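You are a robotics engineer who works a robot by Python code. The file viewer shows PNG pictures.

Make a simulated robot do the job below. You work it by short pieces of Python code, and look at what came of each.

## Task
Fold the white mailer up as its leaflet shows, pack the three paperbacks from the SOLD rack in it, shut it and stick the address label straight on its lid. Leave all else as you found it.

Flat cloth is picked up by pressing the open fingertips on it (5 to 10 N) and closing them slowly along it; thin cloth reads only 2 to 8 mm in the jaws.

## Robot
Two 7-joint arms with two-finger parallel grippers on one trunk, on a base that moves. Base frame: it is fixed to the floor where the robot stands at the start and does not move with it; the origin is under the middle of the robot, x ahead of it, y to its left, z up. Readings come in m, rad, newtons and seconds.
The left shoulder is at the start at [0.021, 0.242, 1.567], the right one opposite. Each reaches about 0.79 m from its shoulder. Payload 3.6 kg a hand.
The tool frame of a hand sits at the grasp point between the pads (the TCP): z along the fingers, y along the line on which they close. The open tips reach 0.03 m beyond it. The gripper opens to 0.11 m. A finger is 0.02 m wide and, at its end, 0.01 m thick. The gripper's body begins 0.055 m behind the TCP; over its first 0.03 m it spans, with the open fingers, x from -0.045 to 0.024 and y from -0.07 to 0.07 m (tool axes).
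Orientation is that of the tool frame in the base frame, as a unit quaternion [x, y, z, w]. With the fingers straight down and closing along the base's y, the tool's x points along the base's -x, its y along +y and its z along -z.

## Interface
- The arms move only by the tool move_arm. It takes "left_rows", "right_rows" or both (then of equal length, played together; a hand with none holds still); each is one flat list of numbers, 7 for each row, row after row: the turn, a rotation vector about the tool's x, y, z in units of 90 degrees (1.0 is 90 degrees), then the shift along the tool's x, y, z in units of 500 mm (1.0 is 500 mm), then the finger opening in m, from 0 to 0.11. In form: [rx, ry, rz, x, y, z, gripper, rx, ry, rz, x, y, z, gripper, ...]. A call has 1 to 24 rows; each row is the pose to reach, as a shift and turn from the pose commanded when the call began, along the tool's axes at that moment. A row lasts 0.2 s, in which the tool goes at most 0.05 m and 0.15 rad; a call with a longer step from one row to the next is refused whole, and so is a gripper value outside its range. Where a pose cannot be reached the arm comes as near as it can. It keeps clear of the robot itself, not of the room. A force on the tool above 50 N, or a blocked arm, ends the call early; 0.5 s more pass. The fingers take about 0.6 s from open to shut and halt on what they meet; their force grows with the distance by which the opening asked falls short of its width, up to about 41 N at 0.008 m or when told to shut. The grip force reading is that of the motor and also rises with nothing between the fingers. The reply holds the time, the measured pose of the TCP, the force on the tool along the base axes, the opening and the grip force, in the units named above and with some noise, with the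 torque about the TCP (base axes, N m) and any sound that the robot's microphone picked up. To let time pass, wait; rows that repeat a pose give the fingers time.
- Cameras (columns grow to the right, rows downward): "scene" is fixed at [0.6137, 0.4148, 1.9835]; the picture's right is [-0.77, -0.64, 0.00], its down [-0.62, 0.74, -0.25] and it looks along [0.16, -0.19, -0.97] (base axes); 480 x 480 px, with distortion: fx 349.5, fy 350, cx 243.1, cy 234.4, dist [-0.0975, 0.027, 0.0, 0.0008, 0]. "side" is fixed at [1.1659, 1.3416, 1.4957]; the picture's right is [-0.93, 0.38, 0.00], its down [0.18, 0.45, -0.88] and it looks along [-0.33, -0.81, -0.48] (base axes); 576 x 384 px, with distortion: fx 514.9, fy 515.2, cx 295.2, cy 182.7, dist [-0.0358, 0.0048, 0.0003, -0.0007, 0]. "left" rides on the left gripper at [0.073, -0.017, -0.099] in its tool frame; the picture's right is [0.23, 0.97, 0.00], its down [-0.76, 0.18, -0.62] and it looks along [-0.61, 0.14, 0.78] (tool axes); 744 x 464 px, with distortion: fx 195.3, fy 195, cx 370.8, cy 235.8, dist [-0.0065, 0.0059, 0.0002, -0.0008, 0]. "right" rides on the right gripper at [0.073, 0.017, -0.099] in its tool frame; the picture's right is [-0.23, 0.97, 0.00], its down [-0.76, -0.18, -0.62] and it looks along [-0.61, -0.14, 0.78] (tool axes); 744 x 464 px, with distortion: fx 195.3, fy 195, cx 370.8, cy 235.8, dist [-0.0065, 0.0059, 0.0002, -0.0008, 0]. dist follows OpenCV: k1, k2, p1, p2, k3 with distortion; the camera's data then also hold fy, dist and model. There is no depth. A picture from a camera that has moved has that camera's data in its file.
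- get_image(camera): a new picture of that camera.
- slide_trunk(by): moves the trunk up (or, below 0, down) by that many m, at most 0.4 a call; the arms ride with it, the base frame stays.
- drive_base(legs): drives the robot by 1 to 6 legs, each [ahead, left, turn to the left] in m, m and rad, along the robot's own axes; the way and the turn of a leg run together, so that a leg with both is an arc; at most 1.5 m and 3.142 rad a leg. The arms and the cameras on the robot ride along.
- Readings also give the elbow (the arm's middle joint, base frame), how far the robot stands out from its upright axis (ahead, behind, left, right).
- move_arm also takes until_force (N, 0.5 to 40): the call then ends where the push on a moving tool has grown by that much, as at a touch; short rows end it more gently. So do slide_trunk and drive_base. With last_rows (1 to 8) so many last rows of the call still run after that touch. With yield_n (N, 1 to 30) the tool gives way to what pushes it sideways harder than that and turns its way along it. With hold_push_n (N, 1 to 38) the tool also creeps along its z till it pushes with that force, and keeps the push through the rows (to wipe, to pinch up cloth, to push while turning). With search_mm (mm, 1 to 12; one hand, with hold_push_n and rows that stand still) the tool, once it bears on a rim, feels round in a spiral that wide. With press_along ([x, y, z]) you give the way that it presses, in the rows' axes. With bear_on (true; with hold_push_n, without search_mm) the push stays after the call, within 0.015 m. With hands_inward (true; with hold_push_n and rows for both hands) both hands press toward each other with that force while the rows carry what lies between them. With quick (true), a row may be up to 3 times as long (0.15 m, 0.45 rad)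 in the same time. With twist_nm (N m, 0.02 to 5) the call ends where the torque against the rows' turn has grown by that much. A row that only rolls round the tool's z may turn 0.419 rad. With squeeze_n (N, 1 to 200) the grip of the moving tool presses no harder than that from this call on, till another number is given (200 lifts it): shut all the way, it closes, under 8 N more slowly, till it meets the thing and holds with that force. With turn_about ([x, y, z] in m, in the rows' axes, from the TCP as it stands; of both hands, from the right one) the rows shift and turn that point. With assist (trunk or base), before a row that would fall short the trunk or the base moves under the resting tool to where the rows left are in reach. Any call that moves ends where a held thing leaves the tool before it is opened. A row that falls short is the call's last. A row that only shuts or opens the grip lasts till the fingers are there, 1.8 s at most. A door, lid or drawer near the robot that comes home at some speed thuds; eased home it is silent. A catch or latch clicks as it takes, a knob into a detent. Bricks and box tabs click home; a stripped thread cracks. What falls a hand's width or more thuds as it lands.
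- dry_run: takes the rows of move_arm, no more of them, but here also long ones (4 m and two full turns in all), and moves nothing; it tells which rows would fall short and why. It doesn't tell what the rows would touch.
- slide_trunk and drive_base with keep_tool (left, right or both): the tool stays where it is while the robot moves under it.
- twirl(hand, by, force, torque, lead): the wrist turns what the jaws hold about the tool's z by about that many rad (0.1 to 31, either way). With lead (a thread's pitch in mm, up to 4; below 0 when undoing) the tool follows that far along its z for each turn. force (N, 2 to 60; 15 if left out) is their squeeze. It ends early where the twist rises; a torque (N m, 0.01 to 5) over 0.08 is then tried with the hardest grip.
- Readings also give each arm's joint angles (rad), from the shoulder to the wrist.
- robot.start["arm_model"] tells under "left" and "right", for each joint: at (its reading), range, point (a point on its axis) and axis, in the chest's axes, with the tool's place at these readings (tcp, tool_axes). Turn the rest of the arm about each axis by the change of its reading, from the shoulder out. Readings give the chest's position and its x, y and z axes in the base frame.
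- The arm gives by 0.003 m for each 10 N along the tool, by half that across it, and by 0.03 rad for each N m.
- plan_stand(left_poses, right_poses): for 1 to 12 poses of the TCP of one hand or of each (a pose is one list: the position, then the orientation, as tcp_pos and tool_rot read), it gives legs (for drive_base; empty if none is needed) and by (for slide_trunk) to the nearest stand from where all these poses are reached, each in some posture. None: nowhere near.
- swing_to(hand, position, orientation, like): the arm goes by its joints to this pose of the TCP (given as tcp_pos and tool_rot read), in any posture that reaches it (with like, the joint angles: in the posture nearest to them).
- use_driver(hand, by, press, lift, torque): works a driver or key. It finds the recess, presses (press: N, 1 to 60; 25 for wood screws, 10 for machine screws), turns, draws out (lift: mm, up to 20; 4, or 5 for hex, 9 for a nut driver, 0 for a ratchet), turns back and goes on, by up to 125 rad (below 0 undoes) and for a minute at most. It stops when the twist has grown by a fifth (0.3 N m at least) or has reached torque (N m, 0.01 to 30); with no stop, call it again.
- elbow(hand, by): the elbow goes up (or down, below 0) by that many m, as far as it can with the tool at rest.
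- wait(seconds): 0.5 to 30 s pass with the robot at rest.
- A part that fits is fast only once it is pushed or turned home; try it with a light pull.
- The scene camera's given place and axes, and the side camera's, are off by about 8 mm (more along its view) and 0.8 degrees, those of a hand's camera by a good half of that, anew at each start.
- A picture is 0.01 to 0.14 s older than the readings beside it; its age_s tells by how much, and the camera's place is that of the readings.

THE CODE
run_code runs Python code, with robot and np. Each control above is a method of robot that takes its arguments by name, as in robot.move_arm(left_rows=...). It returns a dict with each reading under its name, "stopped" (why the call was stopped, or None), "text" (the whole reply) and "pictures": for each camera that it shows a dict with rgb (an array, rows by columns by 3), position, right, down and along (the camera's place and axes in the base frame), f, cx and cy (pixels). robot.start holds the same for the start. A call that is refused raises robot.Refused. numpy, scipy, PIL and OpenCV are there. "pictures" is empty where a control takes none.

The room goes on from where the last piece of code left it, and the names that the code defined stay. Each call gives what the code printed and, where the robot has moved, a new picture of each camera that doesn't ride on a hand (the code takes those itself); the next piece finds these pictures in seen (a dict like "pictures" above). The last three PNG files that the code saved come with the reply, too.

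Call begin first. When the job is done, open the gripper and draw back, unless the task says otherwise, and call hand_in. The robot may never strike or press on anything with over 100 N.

Request:
begin()

```text
The code runs in /workdir/runs/start0.
time_s: 0.0
left_tcp_pos: [0.4115, -0.0135, 1.1554]
left_tool_rot: [0.0, 1.0, -0.001, 0.0]
left_force: [0.3, 0.0, 0.2]
left_ft_torque: [0.0, -0.02, 0.0]
left_grip_width: 0.11
left_gripper_force: 0.0
left_joint angles: [0.515, -0.175, -0.674, 1.276, 0.988, -2.229, 1.506]
left_elbow: [0.1908, 0.1709, 1.312]
right_tcp_pos: [0.3973, -0.3823, 1.0745]
right_tool_rot: [0.0, 1.0, 0.0, 0.0]
right_force: [-0.4, -0.4, -0.3]
right_ft_torque: [0.04, 0.04, -0.01]
right_grip_width: 0.1102
right_gripper_force: 0.1
right_joint angles: [0.627, 0.901, -1.138, 1.37, 1.456, -1.335, 0.829]
right_elbow: [0.1545, -0.4693, 1.4003]
trunk travel left (down, up): [-0.68, 0.083]
robot x, y, heading: [-0.0009, 0.0044, 0.0]
stands out: [0.462, 0.27, 0.303, 0.541]
chest position: [0.0013, -0.0004, 1.5671]
chest axes: [[1.0, 0.0, -0.0021], [0.0, 1.0, 0.0002], [0.0021, -0.0002, 1.0]]
at 0 s; pictures: scene, side
```

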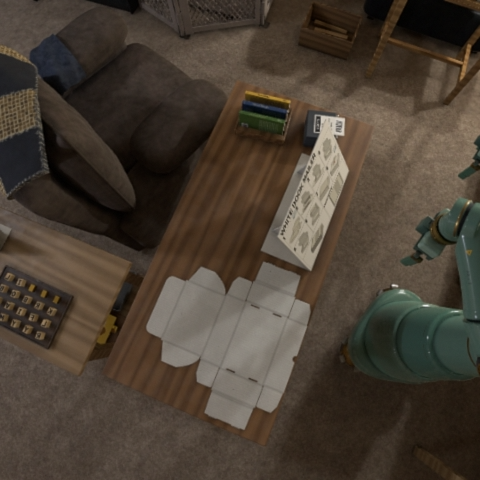

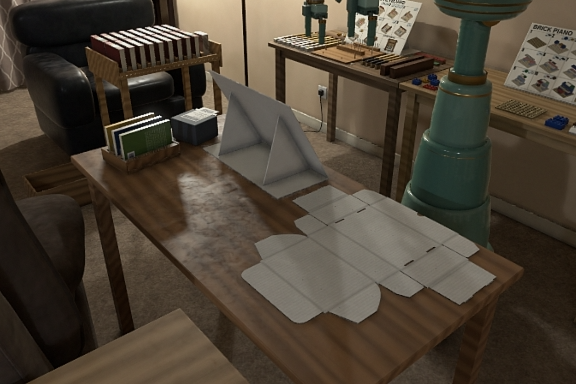

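```python
import json, os
from PIL import Image
print({k:v for k,v in robot.start.items() if k not in ('pictures','text')})
print(os.getcwd())
for c in ['left','right']:
    r=robot.get_image(camera=c)
    p=r['pictures'][c]
    print({k:v for k,v in p.items() if k!='rgb'})
    Image.fromarray(p['rgb']).save(c+'.png')
print(r.keys())
p=robot.start['pictures']['scene']
Image.fromarray(p['rgb']).resize((1440,1440),Image.LANCZOS).save('scene3.png')
```

```text
{'stopped': None, 'time_s': 0.0, 'left_tcp_pos': [0.4115, -0.0135, 1.1554], 'left_tool_rot': [0.0, 1.0, -0.001, 0.0], 'left_force': [0.3, 0.0, 0.2], 'left_ft_torque': [0.0, -0.02, 0.0], 'left_grip_width': 0.11, 'left_gripper_force': 0.0, 'left_joint angles': [0.515, -0.175, -0.674, 1.276, 0.988, -2.229, 1.506], 'left_elbow': [0.1908, 0.1709, 1.312], 'right_tcp_pos': [0.3973, -0.3823, 1.0745], 'right_tool_rot': [0.0, 1.0, 0.0, 0.0], 'right_force': [-0.4, -0.4, -0.3], 'right_ft_torque': [0.04, 0.04, -0.01], 'right_grip_width': 0.1102, 'right_gripper_force': 0.1, 'right_joint angles': [0.627, 0.901, -1.138, 1.37, 1.456, -1.335, 0.829], 'right_elbow': [0.1545, -0.4693, 1.4003], 'trunk travel left (down, up)': [-0.68, 0.083], 'robot x, y, heading': [-0.0009, 0.0044, 0.0], 'stands out': [0.462, 0.27, 0.303, 0.541], 'chest position': [0.0013, -0.0004, 1.5671], 'chest axes': [[1.0, 0.0, -0.0021], [0.0, 1.0, 0.0002], [0.0021, -0.0002, 1.0]], 'arm_model': {'left': {'at': [0.514, -0.17541, -0.67352, 1.27671, 0.98733, -2.22931, 1.50604], 'range': [[-1.15192, 2.96706], [-0.40143, 2.56563], [-2.56563, 2.56563], [0.03491, 2.51327], [-2.86234, 2.86234], [-2.86234, 2.86234], [-3.00197, 3.00197]], 'point': [[0.0195, 0.174, 0.0002], [0.0195, 0.242, 0.0002], [0.0648, 0.2257, -0.08], [0.1889, 0.1696, -0.2533], [0.2653, 0.1111, -0.2619],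 [0.4104, -0.0139, -0.2207], [0.4105, -0.0139, -0.2757]], 'axis': [[0.0, -1.0, 0.0002], [0.8706, 0.0001, 0.492], [-0.4845, 0.1746, 0.8572], [-0.6101, -0.7697, -0.188], [-0.7405, 0.6384, -0.2103], [-0.8651, -0.0558, 0.4984], [-0.002, 0.0002, 1.0]], 'slides': [False, False, False, False, False, False, False], 'tcp': [0.4107, -0.0139, -0.4107], 'tool_axes': [[-1.0, 0.0001, -0.002], [0.0001, 1.0, -0.0002], [0.002, -0.0002, -1.0]]}, 'right': {'at': [0.62692, 0.90111, -1.13883, 1.37043, 1.45491, -1.33448, 0.82886], 'range': [[-1.15192, 2.96706], [-0.40143, 2.56563], [-2.56563, 2.56563], [0.03491, 2.51327], [-2.86234, 2.86234], [-2.86234, 2.86234], [-3.00197, 3.00197]], 'point': [[0.0195, -0.1734, 0.0003], [0.0195, -0.2414, 0.0003], [0.0536, -0.3148, -0.0467], [0.1552, -0.4696, -0.1661], [0.2363, -0.4588, -0.2176], [0.3957, -0.3812, -0.3007], [0.3958, -0.3812, -0.3557]], 'axis': [[0.0, -1.0, 0.0002], [-0.8096, -0.0001, -0.587], [0.3643, -0.7842, -0.5024], [0.5425, -0.2597, 0.7989], [0.8143, 0.3963, -0.4242], [0.6392, -0.5853, -0.4989], [0.0019, 0.0, -1.0]], 'slides': [False, False, False, False, False, False, False], 'tcp': [0.3961, -0.3812, -0.4907], 'tool_axes': [[-1.0, 0.0002, -0.0019], [0.0002, 1.0, 0.0], [0.0019, 0.0, -1.0]]}}}
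/workdir/runs/start0
{'position': array([ 0.3388, -0.0328,  1.2525]), 'right': array([-0.2262,  0.9741,  0.0017]), 'down': array([0.7625, 0.176 , 0.6226]), 'along': array([ 0.6062,  0.1421, -0.7826]), 'f': 195.3, 'cx': 370.8, 'cy': 235.8, 'fy': 195.0, 'dist': array([-0.0065,  0.0059,  0.0002, -0.0008,  0.    ]), 'model': 'radial', 'age_s': 0.022}
{'position': array([ 0.3233, -0.3651,  1.1741]), 'right': array([2.282e-01, 9.736e-01, 2.000e-04]), 'down': array([ 0.761 , -0.1785,  0.6237]), 'along': array([ 0.6073, -0.1422, -0.7816]), 'f': 195.3, 'cx': 370.8, 'cy': 235.8, 'fy': 195.0, 'dist': array([-0.0065,  0.0059,  0.0002, -0.0008,  0.    ]), 'model': 'radial', 'age_s': 0.035}
dict_keys(['stopped', 'text', 'taken', 'pictures'])
at 0 s; pictures: left.png, right.png, scene3.png
```

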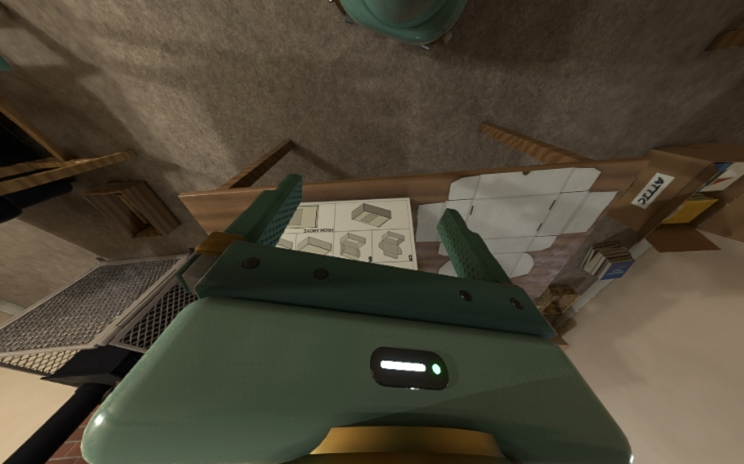

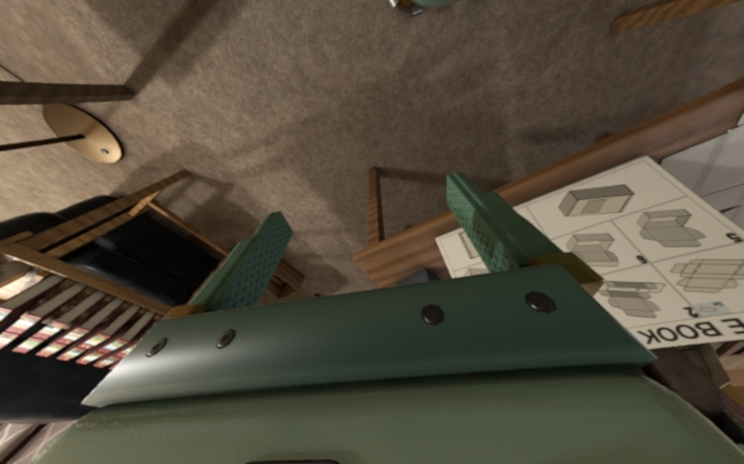

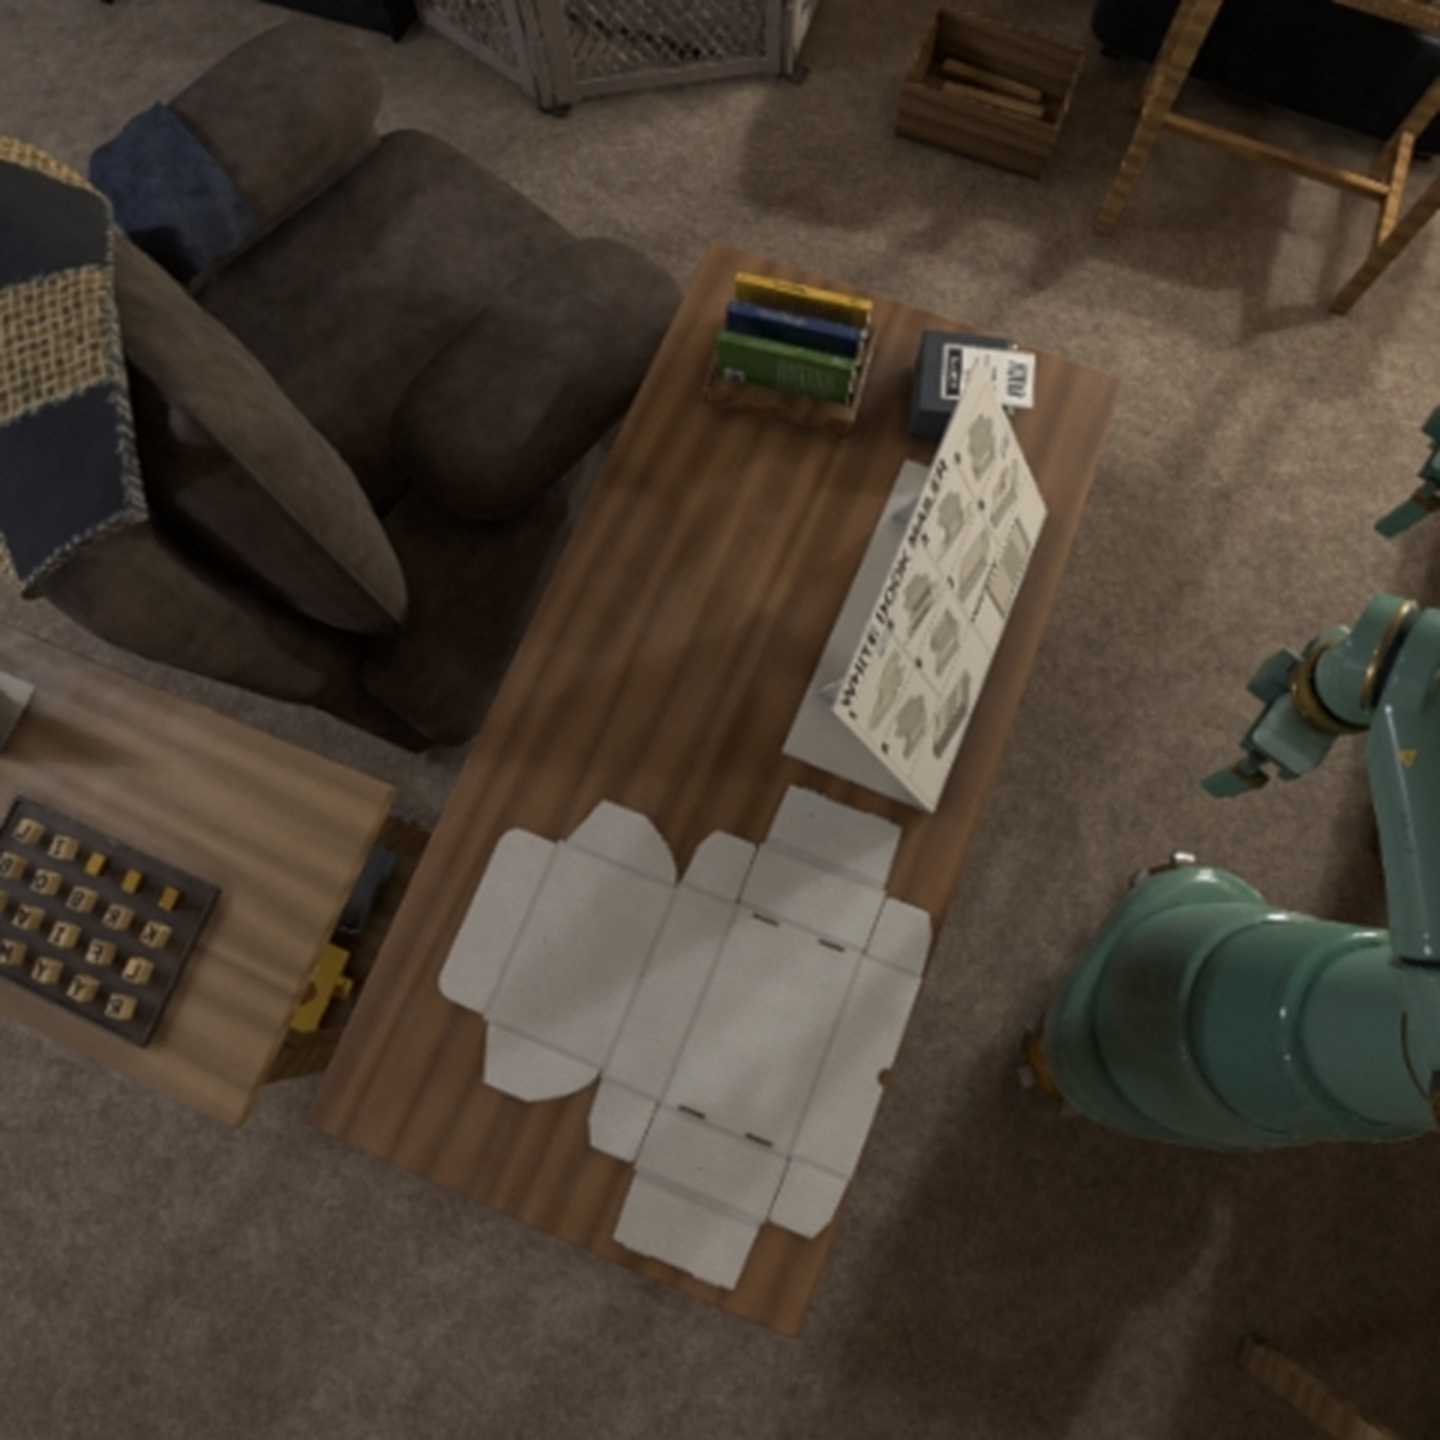

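```python
import time, cv2
helper = r'''
import numpy as np, cv2
from PIL import Image, ImageDraw
from scipy.spatial.transform import Rotation as Rot, Slerp
np.set_printoptions(precision=4, suppress=True, linewidth=160)
def K(p): return np.array([[p['f'],0,p['cx']],[0,p.get('fy',p['f']),p['cy']],[0,0,1.]])
def Rcam(p):
    M=np.array([p['right'],p['down'],p['along']],float).T
    u,s,vt=np.linalg.svd(M); return u@vt
def ray(p,u,v):
    x=cv2.undistortPointsIter(np.array([[[u,v]]],float),K(p),np.array(p['dist'],float),None,None,(3,50,1e-9))[0,0]
    d=Rcam(p)@np.array([x[0],x[1],1.]); return np.array(p['position'],float), d/np.linalg.norm(d)
def onz(p,u,v,z):
    o,d=ray(p,u,v); return o+d*(z-o[2])/d[2]
def onplane(p,u,v,pt,n):
    o,d=ray(p,u,v); n=np.array(n,float); return o+d*((np.array(pt)-o)@n)/(d@n)
def proj(p,X):
    X=np.atleast_2d(np.array(X,float)); c=(X-np.array(p['position']))@Rcam(p)
    uv,_=cv2.projectPoints(c,np.zeros(3),np.zeros(3),K(p),np.array(p['dist'],float))
    return uv[:,0,:]
def tri(obs):
    A=np.zeros((3,3)); b=np.zeros(3); rs=[]
    for p,u,v in obs:
        o,d=ray(p,u,v); M=np.eye(3)-np.outer(d,d); A+=M; b+=M@o; rs.append((o,M))
    X=np.linalg.solve(A,b); return X,[round(float(np.linalg.norm(M@(X-o))),4) for o,M in rs]
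def crop(p,box,s,name,gain=1.0,grid=0):
    im=Image.fromarray(np.clip(p['rgb']*float(gain),0,255).astype(np.uint8)).crop(box)
    im=im.resize((int(im.width*s),int(im.height*s)),Image.BICUBIC)
    if grid:
        d=ImageDraw.Draw(im)
        for u in range((box[0]//grid+1)*grid,box[2],grid):
            x=(u-box[0]+.5)*s; d.line([x,0,x,8],fill='yellow'); d.text((x+2,8),str(u),fill='yellow')
        for v in range((box[1]//grid+1)*grid,box[3],grid):
            y=(v-box[1]+.5)*s; d.line([0,y,8,y],fill='yellow'); d.text((10,y-5),str(v),fill='yellow')
    im.save(name); return im
def ortho(p,z,x0,x1,y0,y1,res=0.001,gain=1.0):
    # picture: up = +x, left = +y
    xs=np.arange(x1,x0,-res); ys=np.arange(y1,y0,-res)
    Y,X=np.meshgrid(ys,xs); P=np.stack([X.ravel(),Y.ravel(),np.full(X.size,z)],1)
    uv=proj(p,P).reshape(X.shape+(2,)).astype(np.float32)
    return np.clip(cv2.remap(p['rgb'],uv[...,0],uv[...,1],cv2.INTER_CUBIC)*float(gain),0,255).astype(np.uint8)
'''
open('helper.py','w').write(helper); exec(helper)
S0=robot.start['pictures']['scene']; D0=robot.start['pictures']['side']
print({k:v for k,v in S0.items() if k!='rgb'});print({k:v for k,v in D0.items() if k!='rgb'})
crop(D0,(60,60,576,384),3,'side3.png',1.3,20)
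for n,a,b in [('table far-right',(238,81),(71,155)),('table near-left',(266,444),(524,269)),('wall tip',(245,429),(496,276)),('wall tip2',(205,413),(461,304)),('tuck',(148,328),(297,323))]:
    print(n,tri([(S0,*a),(D0,*b)]))
```

```text
{'position': array([0.6137, 0.4148, 1.9835]), 'right': array([-0.7678, -0.6407,  0.    ]), 'down': array([-0.6209,  0.7441, -0.2466]), 'along': array([ 0.158 , -0.1893, -0.9691]), 'f': 349.5, 'cx': 243.1, 'cy': 234.4, 'fy': 350.0, 'dist': array([-0.0975,  0.027 ,  0.    ,  0.0008,  0.    ]), 'model': 'radial', 'age_s': 0.034}
{'position': array([1.1659, 1.3416, 1.4957]), 'right': array([-0.9266,  0.376 ,  0.    ]), 'down': array([ 0.1806,  0.4452, -0.877 ]), 'along': array([-0.3297, -0.8127, -0.4805]), 'f': 514.9, 'cx': 295.2, 'cy': 182.7, 'fy': 515.2, 'dist': array([-0.0358,  0.0048,  0.0003, -0.0007,  0.    ]), 'model': 'radial', 'age_s': 0.023}
table far-right (array([ 1.2629, -0.3168,  0.769 ]), [0.0159, 0.0159])
table near-left (array([0.3095, 0.6644, 0.7462]), [0.0038, 0.0038])
wall tip (array([0.3957, 0.669 , 0.7556]), [0.0062, 0.0062])
wall tip2 (array([0.5284, 0.7151, 0.7561]), [0.0066, 0.0066])
tuck (array([0.8634, 0.6352, 0.7522]), [0.0112, 0.0112])
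at 0 s; pictures: side3.png
```

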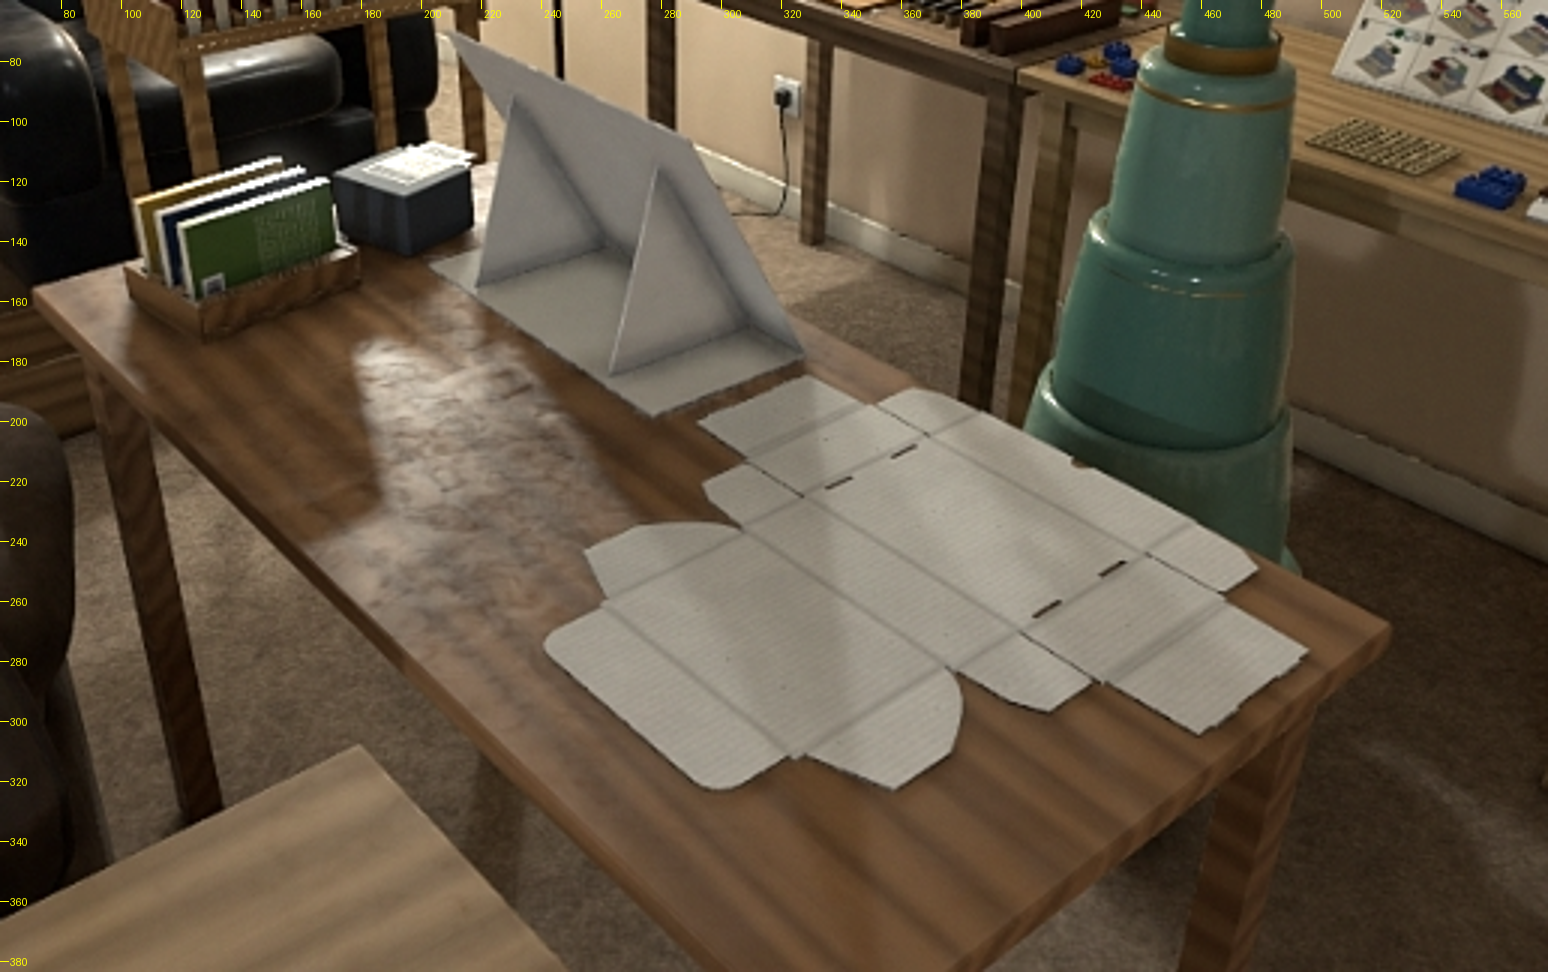

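```python
h2=r'''
def gridimg(a,x0,x1,y0,y1,res,step,name):
    im=Image.fromarray(a); d=ImageDraw.Draw(im,'RGBA')
    for x in np.arange(np.ceil(x0/step)*step,x1,step):
        v=(x1-x)/res; d.line([0,v,im.width,v],fill=(0,255,255,60)); d.text((2,v),'%.2f'%x,fill='yellow')
    for y in np.arange(np.ceil(y0/step)*step,y1,step):
        u=(y1-y)/res; d.line([u,0,u,im.height],fill=(0,255,255,60)); d.text((u+2,2),'%.2f'%y,fill='yellow')
    im.save(name)
def orth(p,z,x0,x1,y0,y1,res,name,step=0.05,gain=1.3):
    gridimg(ortho(p,z,x0,x1,y0,y1,res,gain),x0,x1,y0,y1,res,step,name)
'''
open('helper.py','a').write(h2); exec(h2)
orth(S0,0.752,0.2,1.4,-0.7,0.95,0.0012,'o1.png',0.1)
orth(D0,0.752,0.2,1.4,-0.7,0.95,0.0012,'o2.png',0.1)
```

```text
at 0 s; pictures: o1.png, o2.png
```

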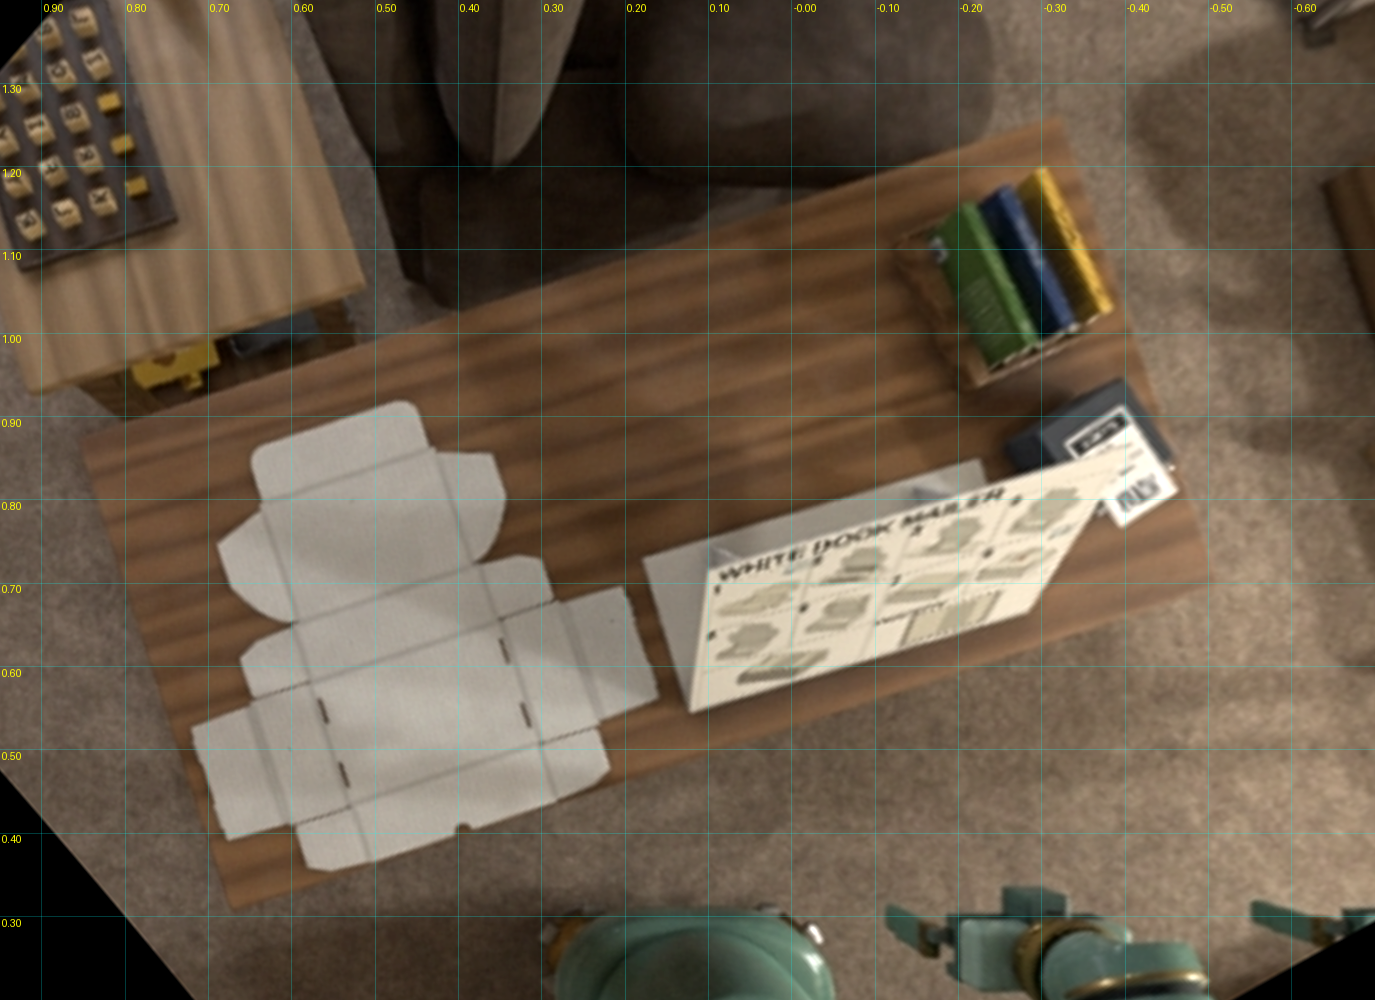

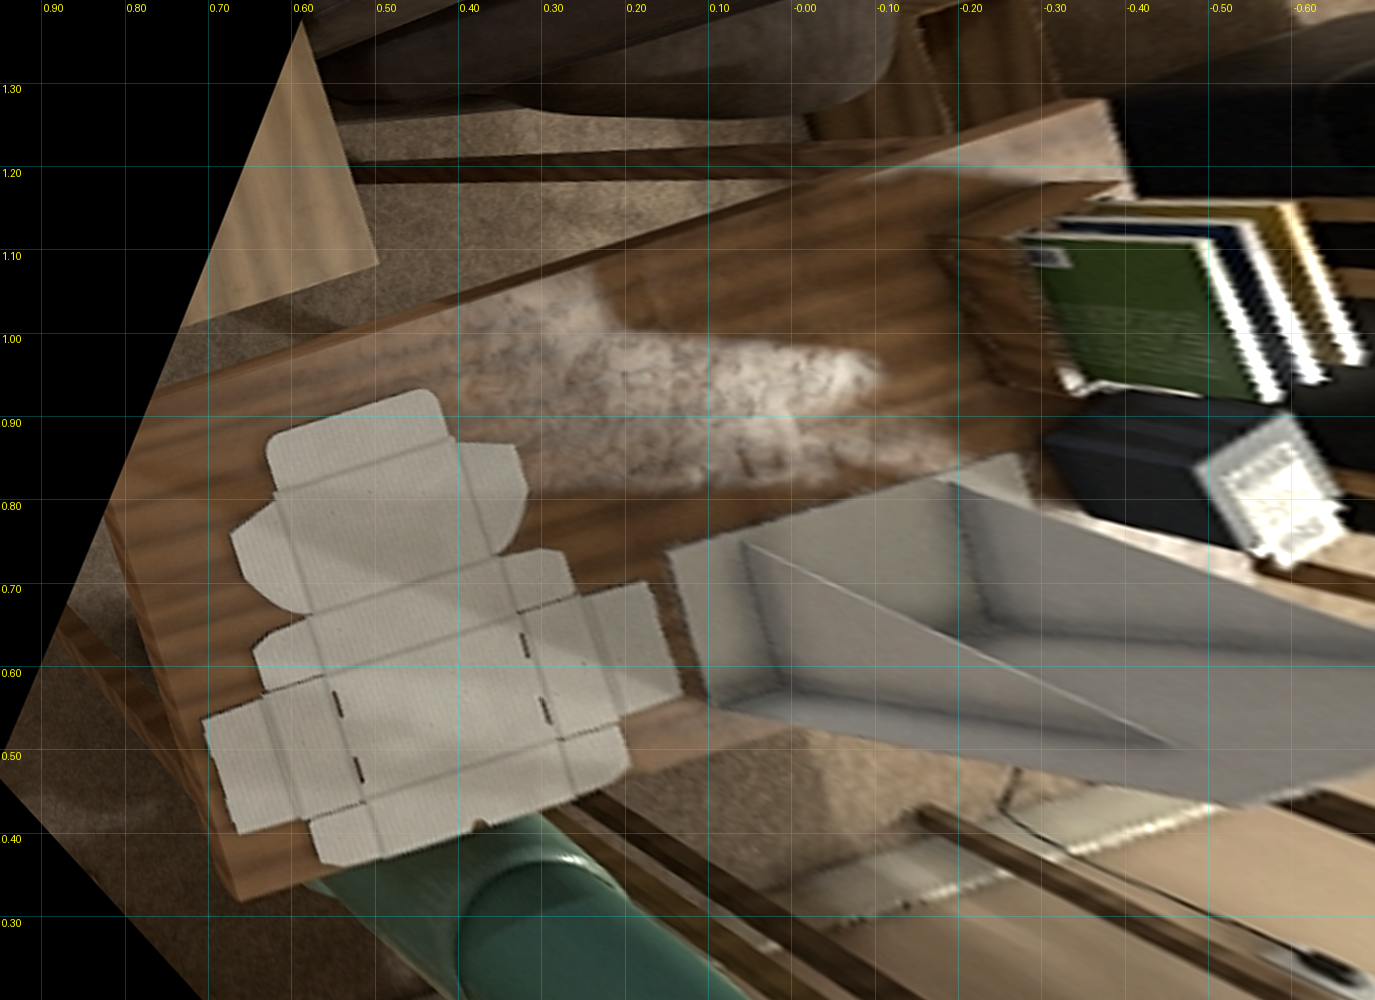

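```python
h3=r'''
ST={'last':None,'cmd':{}, 'grip':{'left':0.11,'right':0.11}}
def meas(h,r=None):
    r=r or ST['last']; return np.array(r[h+'_tcp_pos'],float), Rot.from_quat(r[h+'_tool_rot']).as_matrix()
def upd(r,sync=('left','right')):
    ST['last']=r
    for h in sync: ST['cmd'][h]=meas(h)
    return r
def unit(v): v=np.array(v,float); return v/np.linalg.norm(v)
def RZ(a): return Rot.from_euler('z',a,degrees=True).as_matrix()
def RA(ax,a): return Rot.from_rotvec(unit(ax)*np.radians(a)).as_matrix()
def frame(z,x=None,y=None):
    z=unit(z)
    if x is not None:
        x=np.array(x,float); x=unit(x-z*(x@z)); y=np.cross(z,x)
    else:
        y=np.array(y,float); y=unit(y-z*(y@z)); x=np.cross(y,z)
    return np.array([x,y,z]).T
def ang(Ra,Rb): return np.linalg.norm(Rot.from_matrix(Ra.T@Rb).as_rotvec())
def quat(R): return [float(v) for v in Rot.from_matrix(R).as_quat()]
def rowof(p0,R0,p,R,g):
    return [float(v) for v in list(Rot.from_matrix(R0.T@R).as_rotvec()/(np.pi/2))+list(R0.T@(p-p0)/0.5)+[min(0.11,max(0.,g))]]
def interp(a,b,t):
    return (a[0]+(b[0]-a[0])*t, a[1]@Rot.from_rotvec(Rot.from_matrix(a[1].T@b[1]).as_rotvec()*t).as_matrix(), b[2])
def fill(h,wps):
    cur=(ST['cmd'][h][0],ST['cmd'][h][1],ST['grip'][h]); out=[cur]
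    for w in wps:
        w=tuple(w)+(None,)*(3-len(w))
        cur=(cur[0] if w[0] is None else np.array(w[0],float), cur[1] if w[1] is None else np.array(w[1],float), cur[2] if w[2] is None else w[2]); out.append(cur)
    return out
def plan(paths,step,astep):
    P={h:fill(h,w) for h,w in paths.items()}; n=len(next(iter(P.values()))); rows={h:[] for h in P}
    assert all(len(v)==n for v in P.values())
    for i in range(1,n):
        k=1
        for h in P:
            a,b=P[h][i-1],P[h][i]; k=max(k,int(np.ceil(np.linalg.norm(b[0]-a[0])/step-1e-6)),int(np.ceil(ang(a[1],b[1])/astep-1e-6)))
        for h in P:
            for j in range(1,k+1): rows[h].append(interp(P[h][i-1],P[h][i],j/k))
    return rows
FR={'R':np.eye(3),'o':np.zeros(3)}
def show(r=None,hs=('left','right')):
    r=r or ST['last']
    for h in hs:
        p,R=meas(h,r); Q=FR['R'].T
        print(h,'p',Q@(p-FR['o']),'z',(Q@R[:,2]).round(2),'x',(Q@R[:,0]).round(2),'F',(Q@np.array(r[h+'_force'])).round(1),'T',(Q@np.array(r[h+'_ft_torque'])).round(2),'w',r[h+'_grip_width'],'gf',r[h+'_gripper_force'])
STD=('time_s','trunk travel','robot x','stands out','chest ','left_','right_')
def extra(r):
    t=[l for l in r['text'].split('\n') if l.strip() and not l.startswith(STD)]
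    if t: print('  >>',' | '.join(t))
def go(left=None,right=None,step=0.04,astep=0.13,quiet=False,**kw):
    paths={h:w for h,w in (('left',left),('right',right)) if w is not None}
    rows=plan(paths,step,astep); n=len(next(iter(rows.values()))); i=0
    while i<n:
        m=min(24,n-i); args={}
        for h in rows:
            p0,R0=ST['cmd'][h]
            while m>1 and max(ang(R0,q[1]) for q in rows[h][i:i+m])>2.6: m-=1
        for h in rows:
            p0,R0=ST['cmd'][h]; args[h+'_rows']=sum([rowof(p0,R0,*q) for q in rows[h][i:i+m]],[])
        r=robot.move_arm(**args,**kw); ST['last']=r; extra(r); bad=False
        for h in rows:
            q=rows[h][i+m-1]; ST['grip'][h]=q[2]; p,R=meas(h)
            F=np.linalg.norm(r[h+'_force']); e=np.linalg.norm(p-q[0]); ea=ang(R,q[1])
            if r['stopped'] or any(k in kw for k in ('hold_push_n','yield_n')) or e>0.004+0.0004*F or ea>0.03+0.04*np.linalg.norm(r[h+'_ft_torque']):
                ST['cmd'][h]=(p,R)
                if r['stopped'] or not any(k in kw for k in ('hold_push_n','yield_n')):
                    bad=True
                    if not r['stopped']: print('  off',h,round(e,4),round(ea,3))
            elif F<1.5: ST['cmd'][h]=(q[0]+0.5*(p-q[0]), interp(q,(p,R,0),0.5)[1])
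            else: ST['cmd'][h]=(q[0],q[1])
        i+=m
        if bad: break
    if not quiet: show(hs=list(rows))
    ST['ok']=not bad
    return r
def dry(left=None,right=None):
    args={}
    for h,w in (('left',left),('right',right)):
        if w is not None:
            p0,R0=ST['cmd'][h]; args[h+'_rows']=sum([rowof(p0,R0,*q) for q in fill(h,w)[1:]],[])
    r=robot.dry_run(**args); print('dry:',r['text']); return r
PIC={}
def pic(c,name=None,save=True,gain=1.0,s=2):
    p=robot.get_image(camera=c)['pictures'][c]; PIC[name or c]=p
    if save: crop(p,(0,0,p['rgb'].shape[1],p['rgb'].shape[0]),s,(name or c)+'.png',gain,50)
    return p
'''
open('helper.py','a').write(h3); exec(h3)
upd(robot.start)
A=tri([(S0,278,236),(D0,291,107)]);B=tri([(S0,328,119),(D0,209,70)]);C=tri([(S0,311,270),(D0,327,178)])
print(A,B,C)
A=A[0];B=B[0];C=C[0]
nl=unit(np.cross(B-A,C-A)); nl=nl if nl[2]>0 else -nl
print(nl,np.linalg.norm(B-A),np.linalg.norm(C-A))
LC=(B+C)/2
print(LC)
# camera pose: looking at the leaflet; tool x up
zt=-nl; R=frame(RA(unit(B-A),-0)@zt,x=[0,0,-1.])
print(R)
R=frame(zt,x=[-1,0,-1.])
p=LC+nl*0.16-R[:,0]*0.03
print(p)
dry(right=[(p,R)])
```

```text
(array([0.6955, 0.1656, 1.025 ]), [0.0048, 0.0048]) (array([ 0.8121, -0.2343,  1.0255]), [0.008, 0.008]) (array([0.5549, 0.1174, 0.7633]), [0.0103, 0.0103])
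[-0.8352 -0.2429  0.4933] 0.4166455195830291 0.3009514441500706
[ 0.6835 -0.0585  0.8944]
[[-0.4737 -0.2793  0.8352]
 [-0.1378  0.9602  0.2429]
 [-0.8698 -0.     -0.4933]]
[ 0.5655 -0.0992  0.9989]
dry: right hand would fall short: row 1 (row 1: the arm is stretched; short by 0.02 m and 0.07 rad; the last pose is in reach with the trunk moved by -0.1 m; with assist the robot looks for a place from which the rows are in reach)
at 0 s; pictures: scene, side
```

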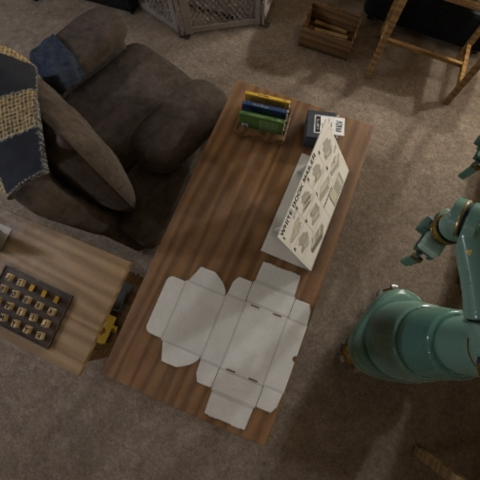

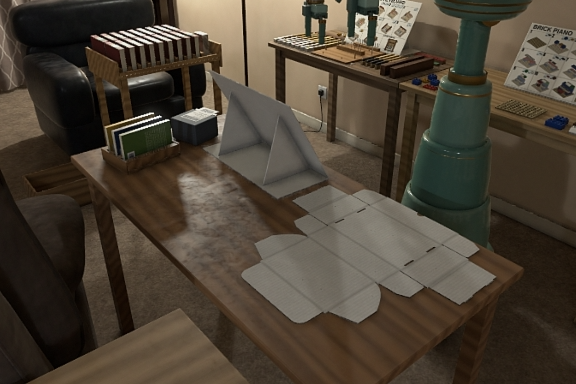

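```python
go(left=[([0.35,0.28,1.22],None)],right=[([0.40,-0.30,1.20],None)])
r=upd(robot.slide_trunk(by=-0.2)); show(); print(r['chest position'])
u=unit(B-A)
zt=unit(-nl+np.array([0,0,-0.3]))
R=frame(zt,x=[-1,0,-1.]); R=R@RA([0,0,1],-13)
def campose(h,R,target,dist,dirt=(-0.25,0,1)):
    c=np.array([0.073,-0.017 if h=='left' else 0.017,-0.099])
    return np.array(target)-R@unit(dirt)*dist-R@c
p=campose('right',R,LC,0.26); print(p, (p-LC)@nl)
dry(right=[(p,R)])
```

```text
>> left joints allow a turn about the tool's z of: [4.712, -1.396] | right joints allow a turn about the tool's z of: [1.571, -4.189]
left p [0.349  0.2784 1.2202] z [ 0. -0. -1.] x [-1.  0. -0.] F [-0.2  0.4  0.2] T [ 0.    0.   -0.01] w 0.11 gf 0.1
right p [ 0.4005 -0.2979  1.2024] z [ 0.  0. -1.] x [-1.  0.  0.] F [ 0.1 -0.4  0.2] T [-0.01  0.02  0.02] w 0.1102 gf 0.0
left p [0.3497 0.2799 1.0217] z [ 0. -0. -1.] x [-1.  0.  0.] F [ 0.4 -0.2  0.3] T [-0.02  0.01  0.  ] w 0.11 gf 0.1
right p [ 0.3991 -0.2998  1.0017] z [ 0.  0. -1.] x [-1.  0.  0.] F [ 0.9  0.3 -0.3] T [-0.01 -0.02 -0.02] w 0.1102 gf 0.0
[0.0121, -0.0002, 1.3675]
[ 0.5862 -0.1042  1.0053] 0.1471169801760355
dry: every row is in reach
at 5 s; pictures: scene, side
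```

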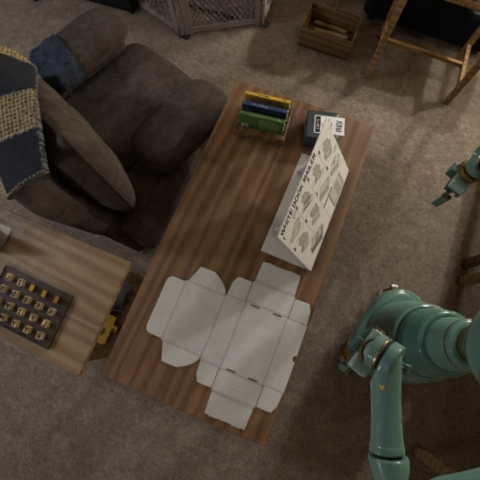

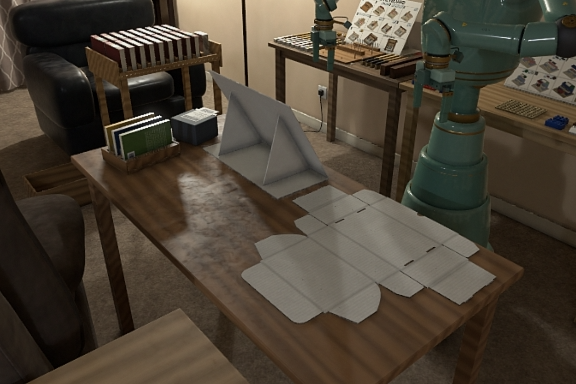

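```python
go(right=[(p,R)])
P=pic('right')
def rect(p,o,eu,ev,w,h,res,name=None,gain=1.0):
    us=np.arange(0,w,res); vs=np.arange(0,h,res); U,V=np.meshgrid(us,vs)
    X=np.array(o)+U.reshape(-1,1)*np.array(eu)+V.reshape(-1,1)*np.array(ev)
    uv=proj(p,X).reshape(U.shape+(2,)).astype(np.float32)
    a=np.clip(cv2.remap(p['rgb'],uv[...,0],uv[...,1],cv2.INTER_CUBIC)*float(gain),0,255).astype(np.uint8)
    if name: Image.fromarray(a).save(name)
    return a
v=unit(np.cross(u,nl)); v=v if v[2]<0 else -v
rect(P,A-0.02*u-0.02*v,u,v,0.46,0.34,0.0003,'leaf.png');
```

```text
>> right joints allow a turn about the tool's z of: [2.793, -5.411]
right p [ 0.5855 -0.1064  1.0029] z [ 0.71  0.21 -0.67] x [-0.64 -0.22 -0.74] F [-0.1  0.2  0.4] T [ 0.    0.01 -0.01] w 0.1102 gf 0.1
at 7 s; pictures: scene, side, right.png, leaf.png
```

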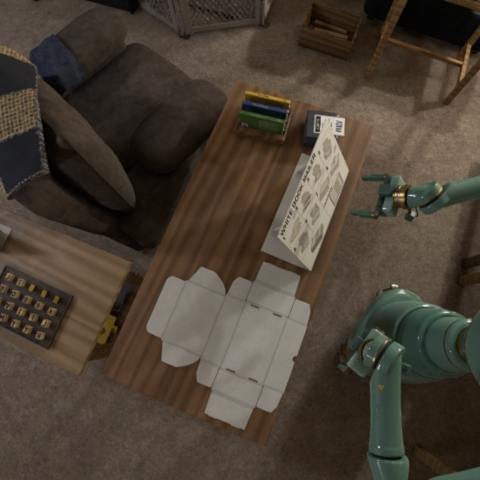

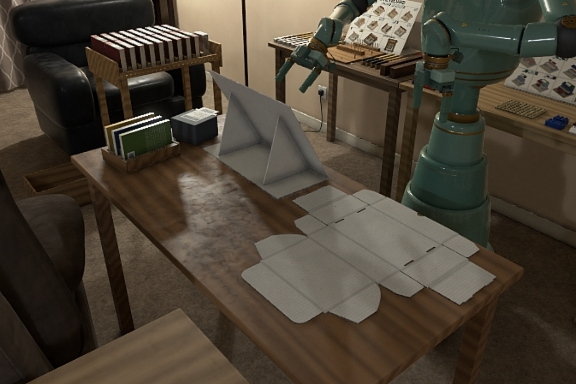

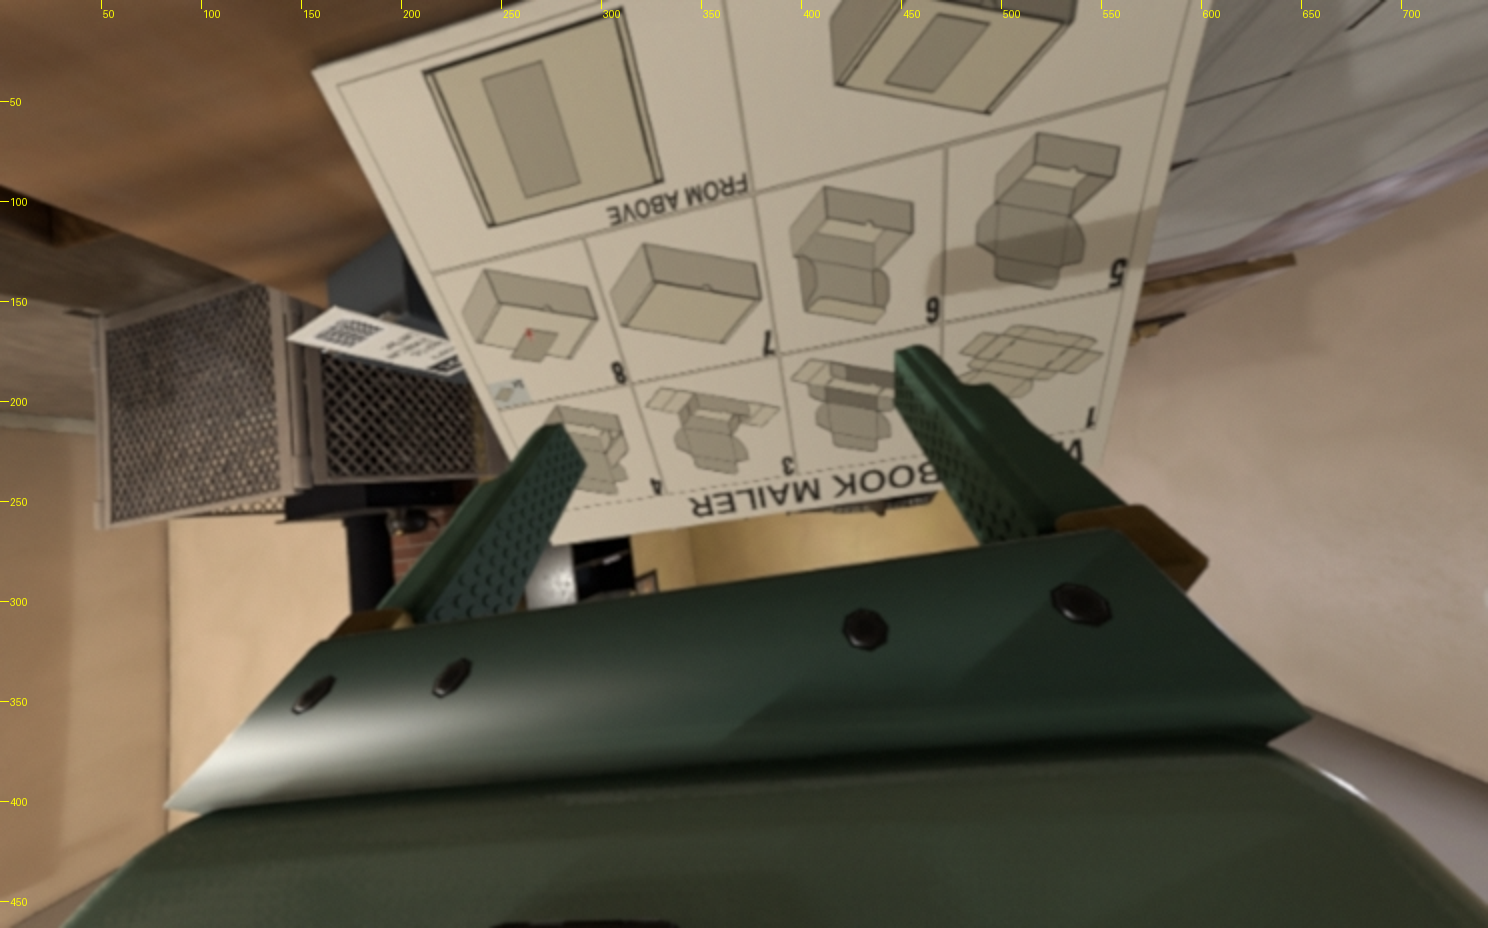

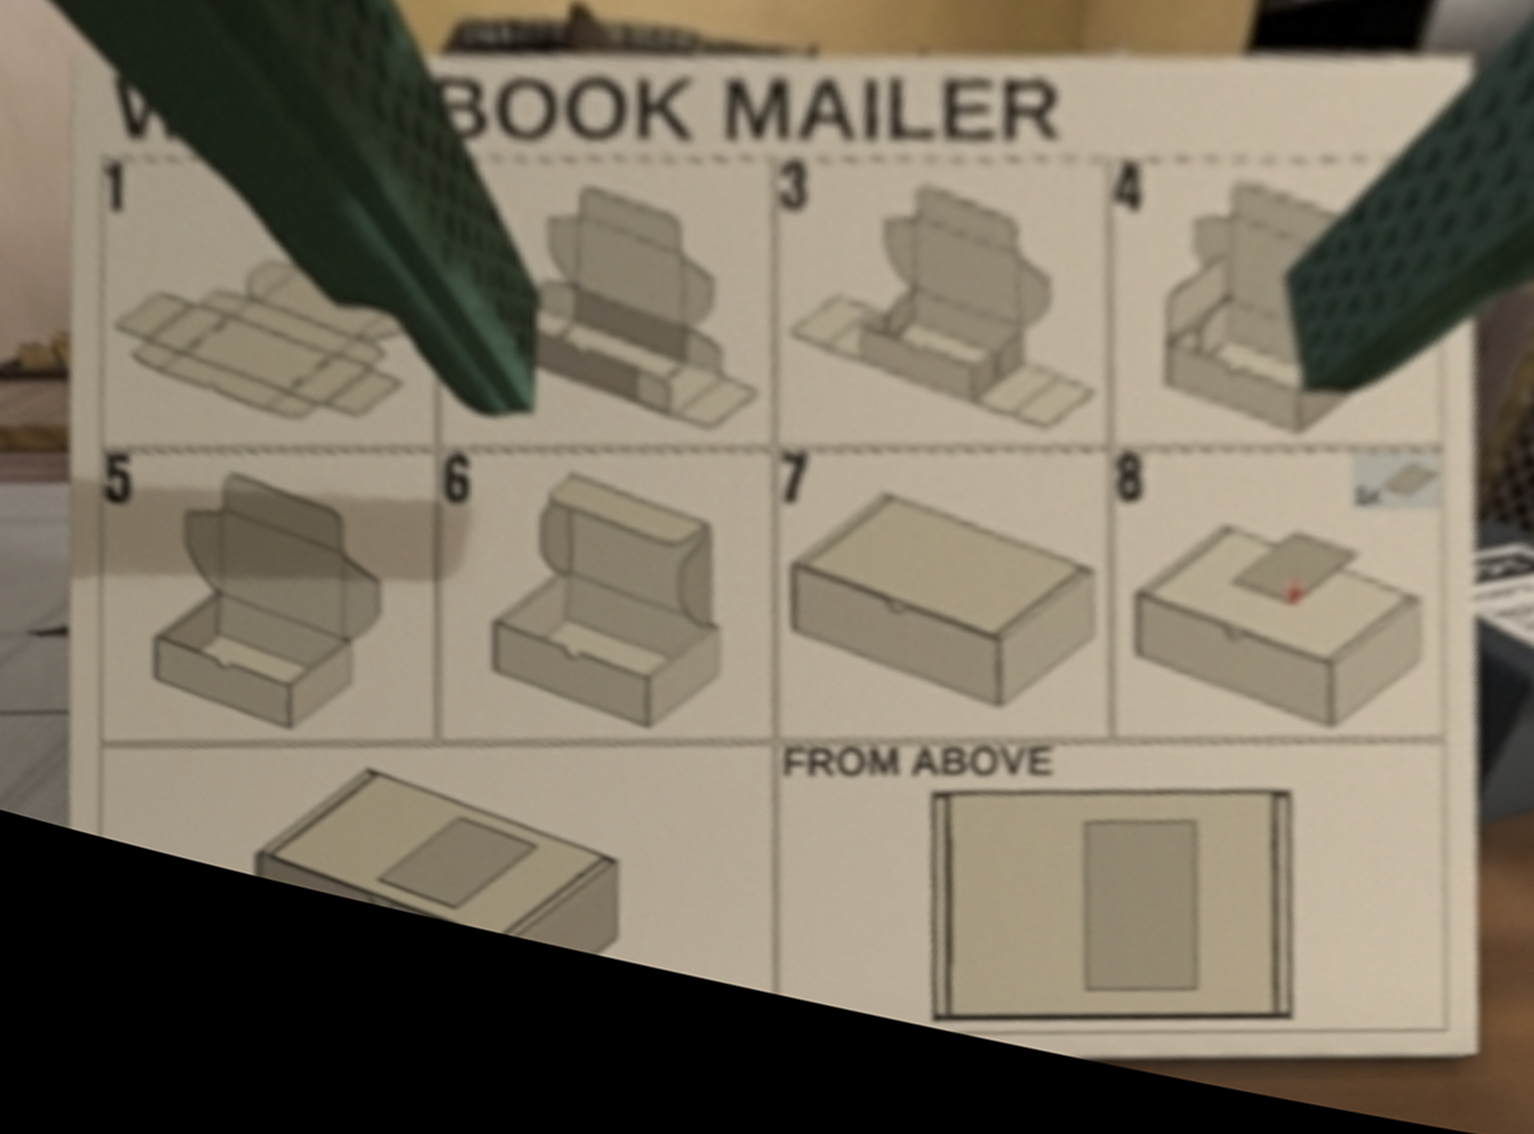

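```python
R=frame(unit(-nl+np.array([0,0,-0.05])),x=[-1,0,-1.])
for i,uu in enumerate([0.11,0.31]):
    tgt=A+uu*u+0.10*v
    p=campose('right',R,tgt,0.19,(-0.15,-0.05,1)); print((p-LC)@nl)
    go(right=[(p,R)])
    P=pic('right',save=False)
    rect(P,A+(uu-0.13)*u-0.0*v,u,v,0.26,0.22,0.0002,'leaf%d.png'%i,1.15);
```

```text
0.08679108008462529
  >> right joints allow a turn about the tool's z of: [1.745, -5.585]
right p [0.6337 0.0168 1.0195] z [ 0.81  0.23 -0.53] x [-0.55  0.05 -0.83] F [ 0.  -0.2 -0.1] T [-0.02 -0.01 -0.02] w 0.1102 gf 0.1
0.08679108008462533
  >> right joints allow a turn about the tool's z of: [3.665, -5.934]
right p [ 0.6893 -0.175   1.0239] z [ 0.81  0.24 -0.53] x [-0.55  0.05 -0.83] F [-0.4  1.   0.4] T [-0.02 -0.02  0.03] w 0.1102 gf 0.1
at 10 s; pictures: scene, side, leaf0.png, leaf1.png
```

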